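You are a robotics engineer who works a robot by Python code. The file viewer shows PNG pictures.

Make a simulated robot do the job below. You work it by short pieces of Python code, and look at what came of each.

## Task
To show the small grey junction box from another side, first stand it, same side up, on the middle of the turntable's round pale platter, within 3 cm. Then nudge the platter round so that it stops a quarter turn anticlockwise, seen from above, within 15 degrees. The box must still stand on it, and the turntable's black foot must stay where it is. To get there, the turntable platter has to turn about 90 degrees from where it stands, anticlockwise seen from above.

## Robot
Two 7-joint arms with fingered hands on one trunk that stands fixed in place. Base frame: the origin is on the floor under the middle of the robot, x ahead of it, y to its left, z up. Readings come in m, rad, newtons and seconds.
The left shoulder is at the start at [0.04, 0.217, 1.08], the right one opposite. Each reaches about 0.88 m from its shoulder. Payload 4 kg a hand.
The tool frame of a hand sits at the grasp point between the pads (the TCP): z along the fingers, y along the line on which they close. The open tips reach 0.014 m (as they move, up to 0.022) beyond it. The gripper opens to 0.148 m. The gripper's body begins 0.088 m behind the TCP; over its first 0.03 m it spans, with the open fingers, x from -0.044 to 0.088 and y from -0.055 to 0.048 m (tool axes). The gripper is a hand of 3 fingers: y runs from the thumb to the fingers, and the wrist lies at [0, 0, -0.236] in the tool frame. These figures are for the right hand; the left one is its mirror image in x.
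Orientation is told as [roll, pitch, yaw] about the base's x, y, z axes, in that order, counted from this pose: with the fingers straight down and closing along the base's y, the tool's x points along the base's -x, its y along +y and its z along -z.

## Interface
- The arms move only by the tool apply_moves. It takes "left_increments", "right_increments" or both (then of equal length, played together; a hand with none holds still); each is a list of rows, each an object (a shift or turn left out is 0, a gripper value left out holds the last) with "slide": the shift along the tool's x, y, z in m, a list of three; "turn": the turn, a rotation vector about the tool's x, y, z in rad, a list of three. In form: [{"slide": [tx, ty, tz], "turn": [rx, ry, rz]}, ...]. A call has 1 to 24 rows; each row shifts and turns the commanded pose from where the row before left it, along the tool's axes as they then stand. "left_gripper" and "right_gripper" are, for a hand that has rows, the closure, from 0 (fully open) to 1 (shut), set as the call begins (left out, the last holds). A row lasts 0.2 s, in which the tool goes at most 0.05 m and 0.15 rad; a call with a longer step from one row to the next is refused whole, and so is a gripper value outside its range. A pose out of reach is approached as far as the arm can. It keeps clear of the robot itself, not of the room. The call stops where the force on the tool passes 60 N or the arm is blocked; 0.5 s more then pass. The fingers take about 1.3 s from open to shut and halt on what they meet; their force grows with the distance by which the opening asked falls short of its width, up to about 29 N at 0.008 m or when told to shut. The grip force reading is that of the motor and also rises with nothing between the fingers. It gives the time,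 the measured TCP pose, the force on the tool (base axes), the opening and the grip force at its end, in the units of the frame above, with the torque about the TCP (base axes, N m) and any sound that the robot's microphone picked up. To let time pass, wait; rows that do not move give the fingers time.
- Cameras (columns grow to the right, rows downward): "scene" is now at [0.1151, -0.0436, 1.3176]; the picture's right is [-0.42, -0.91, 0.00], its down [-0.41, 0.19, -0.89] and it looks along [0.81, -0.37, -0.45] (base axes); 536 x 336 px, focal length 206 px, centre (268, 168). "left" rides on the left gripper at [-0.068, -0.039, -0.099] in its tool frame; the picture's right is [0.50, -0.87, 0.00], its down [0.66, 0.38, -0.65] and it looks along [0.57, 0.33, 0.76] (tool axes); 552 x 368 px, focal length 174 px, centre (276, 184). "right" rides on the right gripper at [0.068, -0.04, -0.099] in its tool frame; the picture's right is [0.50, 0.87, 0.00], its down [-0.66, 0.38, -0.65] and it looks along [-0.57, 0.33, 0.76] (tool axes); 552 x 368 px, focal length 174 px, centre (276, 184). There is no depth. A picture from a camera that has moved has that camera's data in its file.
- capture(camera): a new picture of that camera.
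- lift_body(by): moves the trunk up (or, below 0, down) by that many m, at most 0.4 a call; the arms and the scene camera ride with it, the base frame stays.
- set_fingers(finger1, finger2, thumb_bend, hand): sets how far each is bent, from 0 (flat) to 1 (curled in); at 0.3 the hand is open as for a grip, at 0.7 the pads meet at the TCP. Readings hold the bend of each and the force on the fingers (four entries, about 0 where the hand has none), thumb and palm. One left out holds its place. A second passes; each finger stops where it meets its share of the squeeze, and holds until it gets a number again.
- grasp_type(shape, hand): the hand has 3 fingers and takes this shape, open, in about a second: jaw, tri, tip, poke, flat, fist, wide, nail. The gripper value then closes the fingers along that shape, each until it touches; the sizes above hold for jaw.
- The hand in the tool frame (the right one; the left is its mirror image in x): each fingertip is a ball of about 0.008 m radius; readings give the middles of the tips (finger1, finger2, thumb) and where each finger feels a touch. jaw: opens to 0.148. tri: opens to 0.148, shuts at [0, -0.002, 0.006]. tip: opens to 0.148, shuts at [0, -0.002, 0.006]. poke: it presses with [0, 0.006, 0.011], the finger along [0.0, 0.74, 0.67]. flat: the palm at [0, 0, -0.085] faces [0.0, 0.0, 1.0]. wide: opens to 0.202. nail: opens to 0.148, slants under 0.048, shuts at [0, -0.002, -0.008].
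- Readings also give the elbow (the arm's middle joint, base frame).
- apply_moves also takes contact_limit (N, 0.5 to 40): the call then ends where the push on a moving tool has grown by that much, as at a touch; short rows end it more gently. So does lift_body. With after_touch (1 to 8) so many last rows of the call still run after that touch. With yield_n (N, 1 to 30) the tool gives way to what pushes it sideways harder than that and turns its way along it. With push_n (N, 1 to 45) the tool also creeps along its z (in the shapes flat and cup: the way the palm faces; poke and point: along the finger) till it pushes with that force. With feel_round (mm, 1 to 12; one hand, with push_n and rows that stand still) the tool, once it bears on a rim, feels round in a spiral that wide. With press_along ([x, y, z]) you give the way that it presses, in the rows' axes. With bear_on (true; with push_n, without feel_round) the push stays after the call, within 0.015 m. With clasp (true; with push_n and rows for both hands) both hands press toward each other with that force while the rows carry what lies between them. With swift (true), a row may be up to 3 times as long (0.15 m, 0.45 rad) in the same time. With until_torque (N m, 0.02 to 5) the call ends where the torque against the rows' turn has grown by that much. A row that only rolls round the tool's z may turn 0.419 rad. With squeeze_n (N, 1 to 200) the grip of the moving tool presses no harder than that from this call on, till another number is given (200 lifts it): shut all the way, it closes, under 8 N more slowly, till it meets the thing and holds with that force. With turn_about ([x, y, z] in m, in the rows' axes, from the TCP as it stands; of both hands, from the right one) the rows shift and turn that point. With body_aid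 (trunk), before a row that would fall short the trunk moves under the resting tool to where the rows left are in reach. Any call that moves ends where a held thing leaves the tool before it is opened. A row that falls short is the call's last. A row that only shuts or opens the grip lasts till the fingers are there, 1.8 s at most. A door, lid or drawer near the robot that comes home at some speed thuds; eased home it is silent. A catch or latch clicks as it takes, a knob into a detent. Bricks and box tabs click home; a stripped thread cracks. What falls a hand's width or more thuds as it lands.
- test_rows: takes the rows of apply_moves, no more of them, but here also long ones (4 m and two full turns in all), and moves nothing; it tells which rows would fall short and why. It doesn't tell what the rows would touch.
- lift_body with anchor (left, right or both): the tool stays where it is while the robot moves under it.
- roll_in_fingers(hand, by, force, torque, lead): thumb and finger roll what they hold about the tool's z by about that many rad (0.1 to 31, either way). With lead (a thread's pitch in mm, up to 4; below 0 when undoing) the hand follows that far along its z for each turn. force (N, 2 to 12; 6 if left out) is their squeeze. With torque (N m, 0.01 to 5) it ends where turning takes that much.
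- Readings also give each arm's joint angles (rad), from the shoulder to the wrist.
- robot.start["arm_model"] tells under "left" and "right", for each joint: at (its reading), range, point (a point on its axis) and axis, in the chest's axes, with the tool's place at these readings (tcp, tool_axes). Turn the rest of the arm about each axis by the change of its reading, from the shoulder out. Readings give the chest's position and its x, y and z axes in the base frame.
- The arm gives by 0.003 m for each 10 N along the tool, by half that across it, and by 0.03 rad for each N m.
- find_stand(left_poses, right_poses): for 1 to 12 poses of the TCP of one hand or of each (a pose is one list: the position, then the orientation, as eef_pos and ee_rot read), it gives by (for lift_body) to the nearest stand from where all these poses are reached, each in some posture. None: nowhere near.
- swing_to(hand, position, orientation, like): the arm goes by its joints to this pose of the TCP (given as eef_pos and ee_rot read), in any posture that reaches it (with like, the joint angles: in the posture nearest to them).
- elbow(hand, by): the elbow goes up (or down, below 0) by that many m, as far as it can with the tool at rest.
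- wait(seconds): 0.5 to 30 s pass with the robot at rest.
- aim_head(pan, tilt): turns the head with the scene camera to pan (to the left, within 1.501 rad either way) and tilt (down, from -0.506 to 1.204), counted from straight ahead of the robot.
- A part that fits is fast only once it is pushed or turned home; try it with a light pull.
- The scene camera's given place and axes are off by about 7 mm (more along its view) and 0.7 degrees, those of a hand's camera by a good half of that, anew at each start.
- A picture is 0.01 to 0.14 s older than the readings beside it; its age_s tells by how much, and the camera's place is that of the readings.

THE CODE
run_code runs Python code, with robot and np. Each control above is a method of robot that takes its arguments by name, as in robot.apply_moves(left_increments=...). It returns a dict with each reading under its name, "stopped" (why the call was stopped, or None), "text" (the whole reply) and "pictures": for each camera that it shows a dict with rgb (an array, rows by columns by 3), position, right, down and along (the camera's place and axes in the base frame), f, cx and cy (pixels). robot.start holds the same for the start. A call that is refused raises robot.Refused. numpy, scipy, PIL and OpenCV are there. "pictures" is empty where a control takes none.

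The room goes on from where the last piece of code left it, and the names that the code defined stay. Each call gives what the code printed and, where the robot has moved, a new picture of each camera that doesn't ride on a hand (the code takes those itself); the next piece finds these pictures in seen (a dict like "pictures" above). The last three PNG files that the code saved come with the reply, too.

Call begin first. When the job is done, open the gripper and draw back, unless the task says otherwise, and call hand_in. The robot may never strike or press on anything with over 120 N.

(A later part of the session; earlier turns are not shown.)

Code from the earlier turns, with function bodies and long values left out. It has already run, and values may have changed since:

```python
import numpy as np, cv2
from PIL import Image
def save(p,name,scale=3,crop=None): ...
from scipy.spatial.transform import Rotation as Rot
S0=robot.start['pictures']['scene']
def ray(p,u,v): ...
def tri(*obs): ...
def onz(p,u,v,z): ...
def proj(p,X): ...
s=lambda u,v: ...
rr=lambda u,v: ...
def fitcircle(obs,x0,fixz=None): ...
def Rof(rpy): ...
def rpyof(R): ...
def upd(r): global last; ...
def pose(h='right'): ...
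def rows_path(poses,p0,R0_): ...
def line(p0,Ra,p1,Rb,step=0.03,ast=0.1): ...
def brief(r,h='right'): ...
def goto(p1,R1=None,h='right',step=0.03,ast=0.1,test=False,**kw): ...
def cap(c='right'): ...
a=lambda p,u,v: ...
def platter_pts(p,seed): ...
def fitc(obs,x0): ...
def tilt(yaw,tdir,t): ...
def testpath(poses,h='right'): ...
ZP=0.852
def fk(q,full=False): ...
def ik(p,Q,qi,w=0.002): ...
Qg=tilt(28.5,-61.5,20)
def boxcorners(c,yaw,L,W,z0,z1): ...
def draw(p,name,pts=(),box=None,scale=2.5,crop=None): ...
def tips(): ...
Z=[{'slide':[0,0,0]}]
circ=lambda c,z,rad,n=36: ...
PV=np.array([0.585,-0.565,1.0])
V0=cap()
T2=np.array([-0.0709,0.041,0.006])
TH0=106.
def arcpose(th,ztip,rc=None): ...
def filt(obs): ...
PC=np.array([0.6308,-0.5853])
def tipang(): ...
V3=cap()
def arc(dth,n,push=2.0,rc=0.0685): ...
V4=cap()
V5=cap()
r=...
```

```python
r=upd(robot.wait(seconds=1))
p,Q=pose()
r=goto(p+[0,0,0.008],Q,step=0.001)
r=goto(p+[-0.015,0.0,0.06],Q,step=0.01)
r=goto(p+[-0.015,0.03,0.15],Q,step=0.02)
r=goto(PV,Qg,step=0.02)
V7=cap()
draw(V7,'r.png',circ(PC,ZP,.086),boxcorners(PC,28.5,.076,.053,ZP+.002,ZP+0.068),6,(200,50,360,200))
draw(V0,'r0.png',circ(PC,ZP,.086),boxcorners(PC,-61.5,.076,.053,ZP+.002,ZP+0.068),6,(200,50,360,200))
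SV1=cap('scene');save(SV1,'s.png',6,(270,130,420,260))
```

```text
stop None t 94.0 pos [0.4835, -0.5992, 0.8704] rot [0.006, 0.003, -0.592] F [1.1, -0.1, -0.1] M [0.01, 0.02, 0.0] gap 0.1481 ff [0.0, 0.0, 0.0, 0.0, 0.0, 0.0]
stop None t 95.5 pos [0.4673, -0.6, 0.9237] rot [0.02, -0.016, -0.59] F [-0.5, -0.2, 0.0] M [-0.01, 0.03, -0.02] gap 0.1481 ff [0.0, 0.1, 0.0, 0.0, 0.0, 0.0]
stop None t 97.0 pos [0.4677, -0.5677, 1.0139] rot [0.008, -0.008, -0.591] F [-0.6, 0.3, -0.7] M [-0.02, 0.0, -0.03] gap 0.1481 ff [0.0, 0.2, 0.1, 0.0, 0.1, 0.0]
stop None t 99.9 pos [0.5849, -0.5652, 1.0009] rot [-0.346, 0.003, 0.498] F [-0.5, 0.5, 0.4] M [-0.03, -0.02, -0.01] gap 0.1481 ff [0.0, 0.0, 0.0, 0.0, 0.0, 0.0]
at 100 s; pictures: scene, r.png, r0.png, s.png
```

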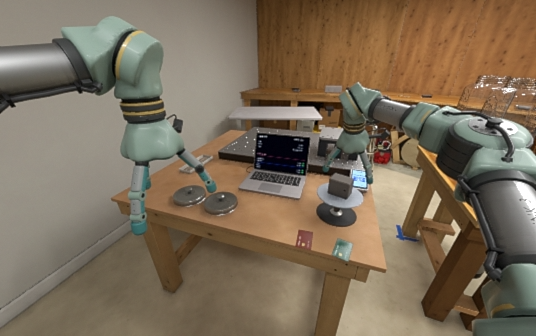

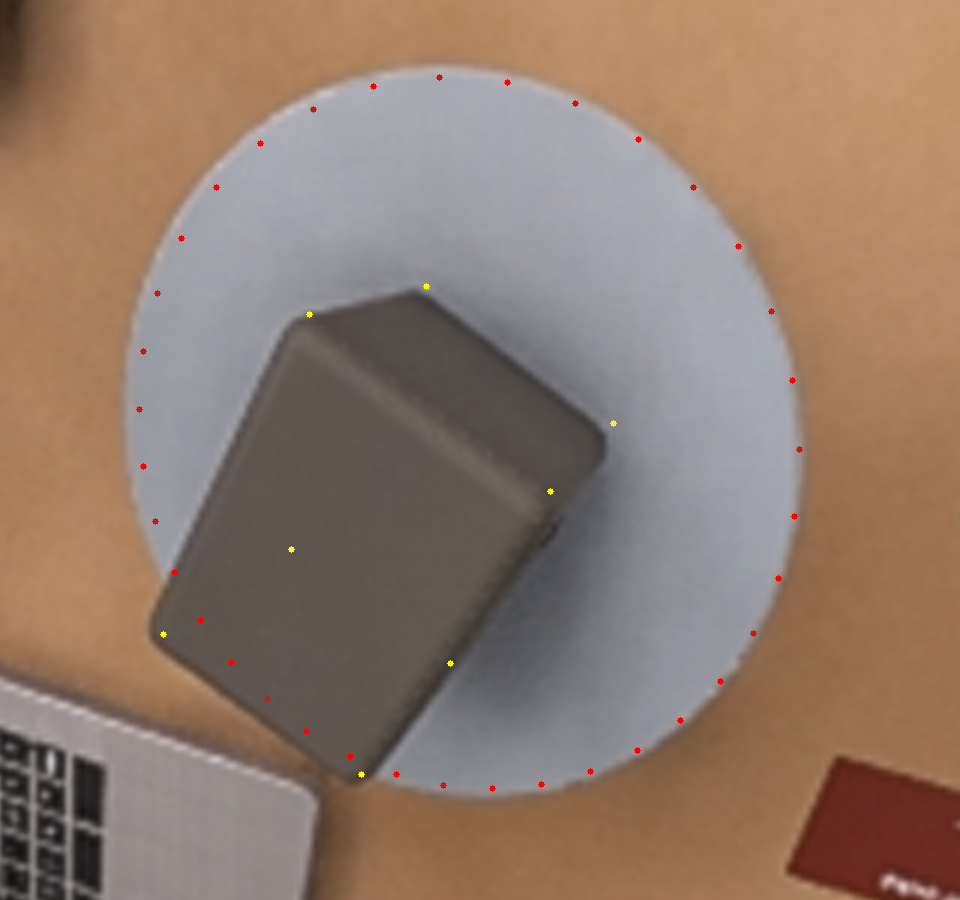

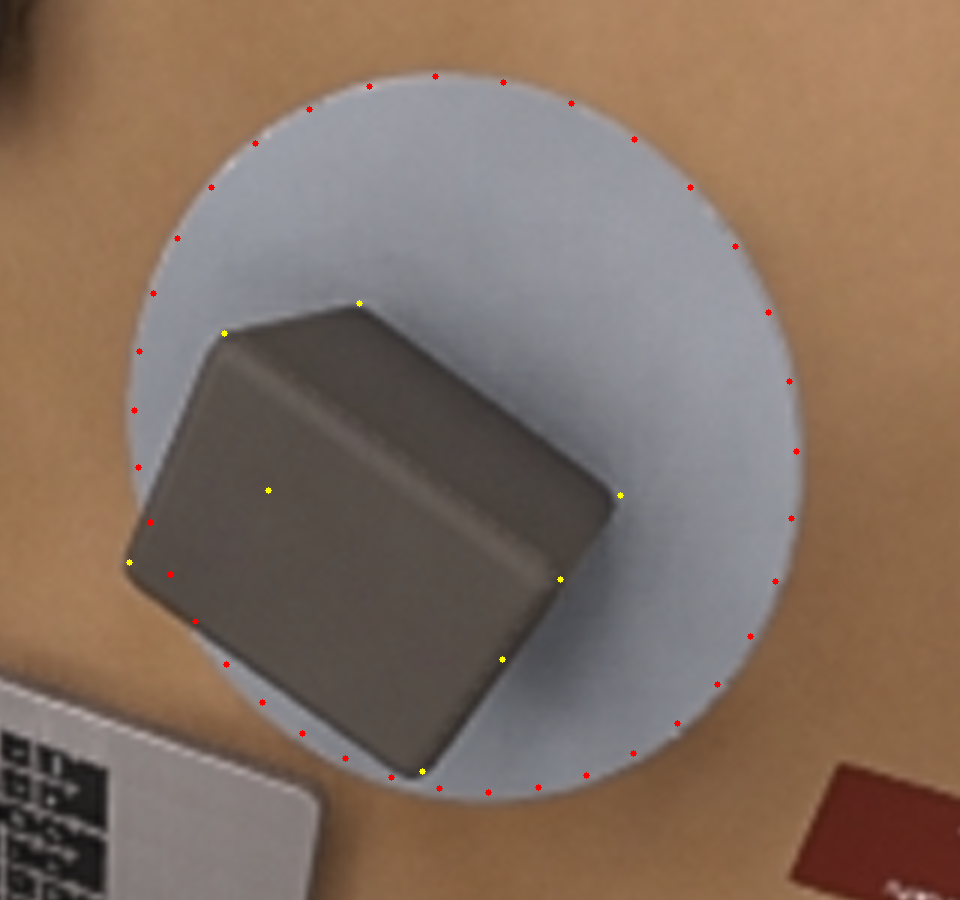

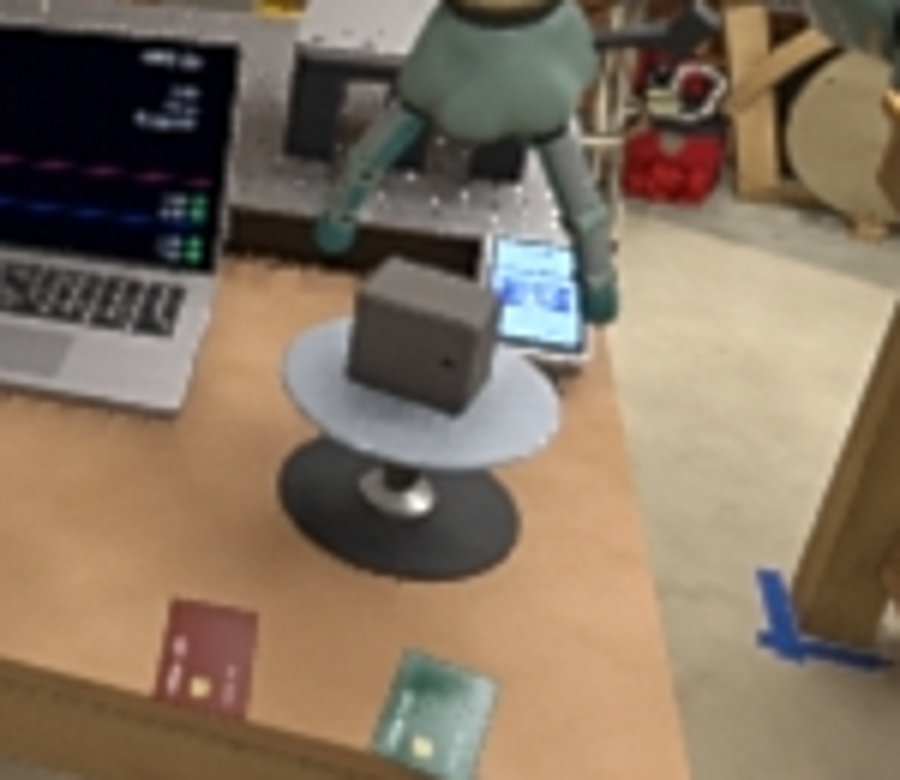

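```python
def hd(p,a,b,z):
    A_=onz(p,200+a[0]/6,50+a[1]/6,z);B_=onz(p,200+b[0]/6,50+b[1]/6,z);d=B_-A_;return round(np.degrees(np.arctan2(d[1],d[0])),1)
print('before',hd(V0,(600,482),(375,312),ZP),hd(V0,(395,768),(140,588),ZP+.066))
print('after',hd(V7,(285,340),(157,615),ZP+.066),hd(V7,(535,550),(375,770),ZP+.066))
print('centre',np.mean([onz(V7,200+u/6,50+v/6,ZP+.066) for u,v in [(297,315),(550,505),(360,790),(147,635)]],0),PC)
r=goto([0.45,-0.45,1.10],Rof([0,0,0]),step=0.025)
Sa=cap('scene');r=upd(robot.wait(seconds=5));Sb=cap('scene')
crop=(160,130,400,280)
im=Image.new('RGB',(240*4,150*8))
for i,p in enumerate([S0,Sb]): im.paste(Image.fromarray(p['rgb']).crop(crop).resize((960,600),Image.BICUBIC),(0,600*i))
im.save('cmp.png')
print(np.abs(Sa['rgb'][170:230,315:365].astype(int)-Sb['rgb'][170:230,315:365]).mean())
Vf=cap();draw(Vf,'r.png',circ(PC,ZP,.086),boxcorners(PC,28.5,.076,.053,ZP,ZP+0.066))
```

```text
before -62.2 -61.1
after 27.7 26.9
centre [ 0.63435631 -0.58449212  0.918     ] [ 0.6308 -0.5853]
stop None t 102.2 pos [0.4483, -0.4493, 1.1] rot [0.001, -0.001, 0.002] F [0.0, 0.1, 0.5] M [-0.03, 0.01, 0.01] gap 0.1481 ff [0.0, 0.1, 0.0, 0.1, 0.0, 0.1]
1.6703333333333332
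at 107 s; pictures: scene, cmp.png, r.png
```

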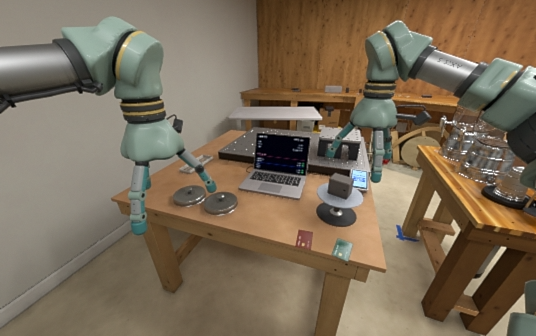

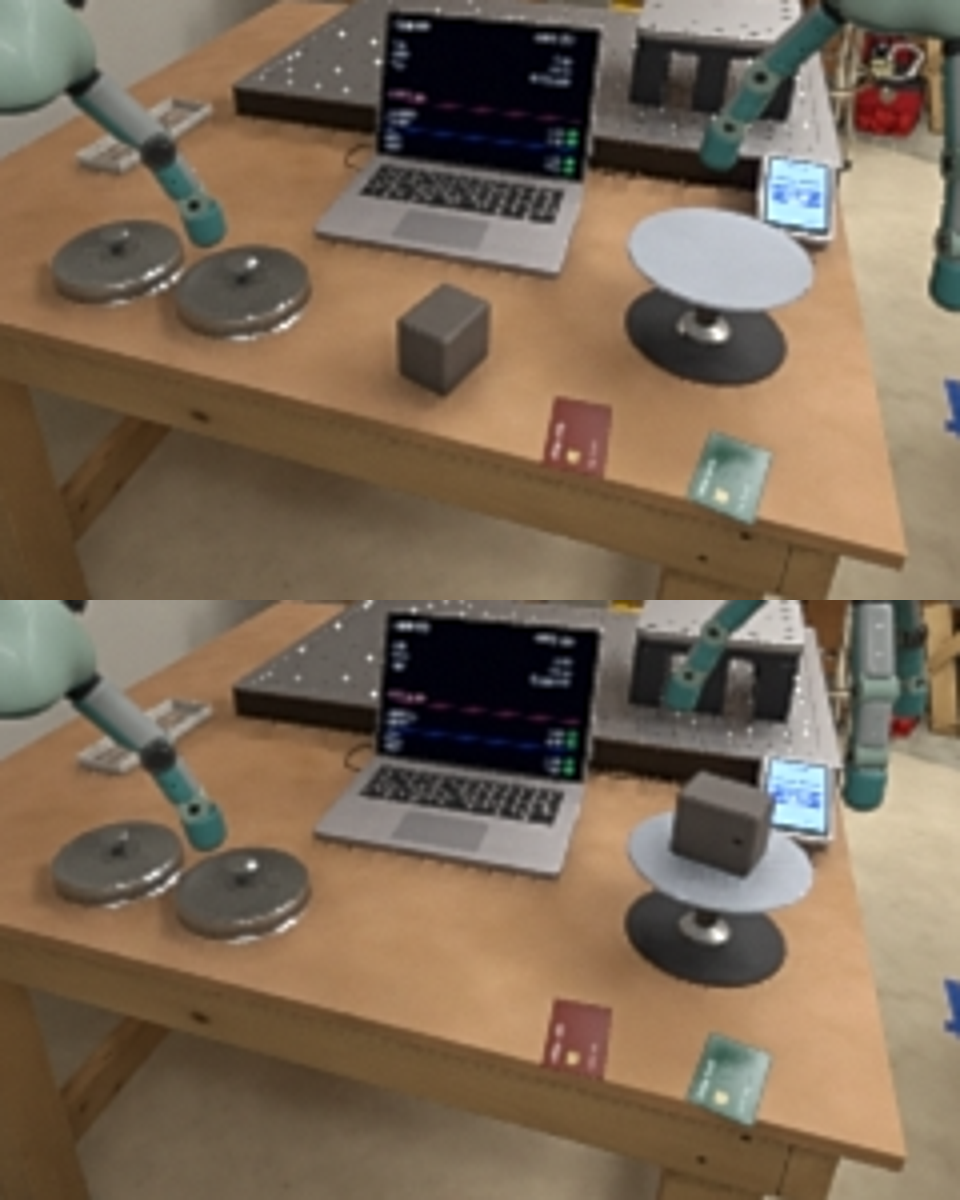

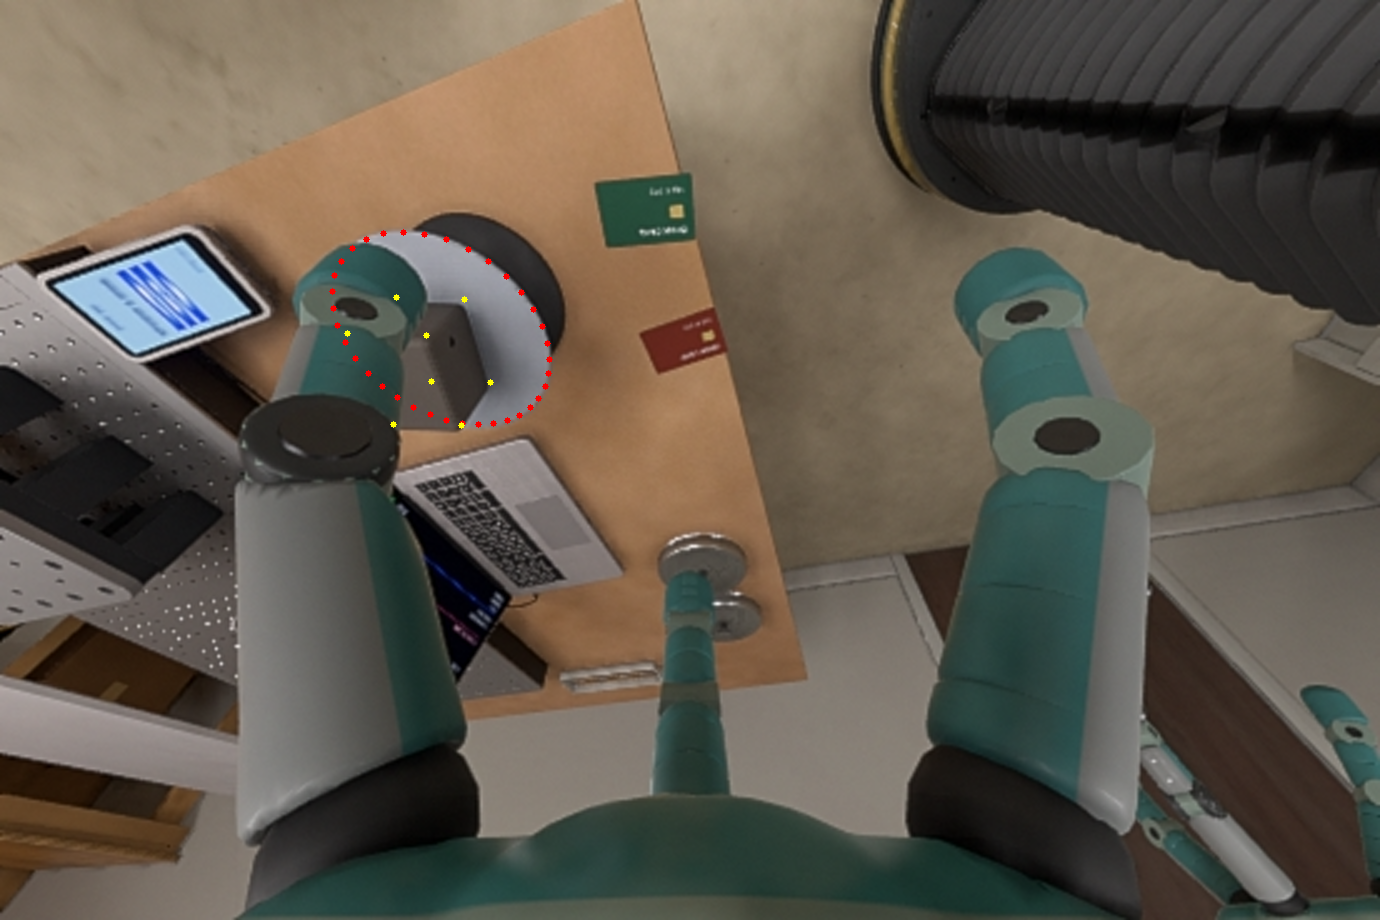

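Request:
hand_in()

```text
Handed in.
```

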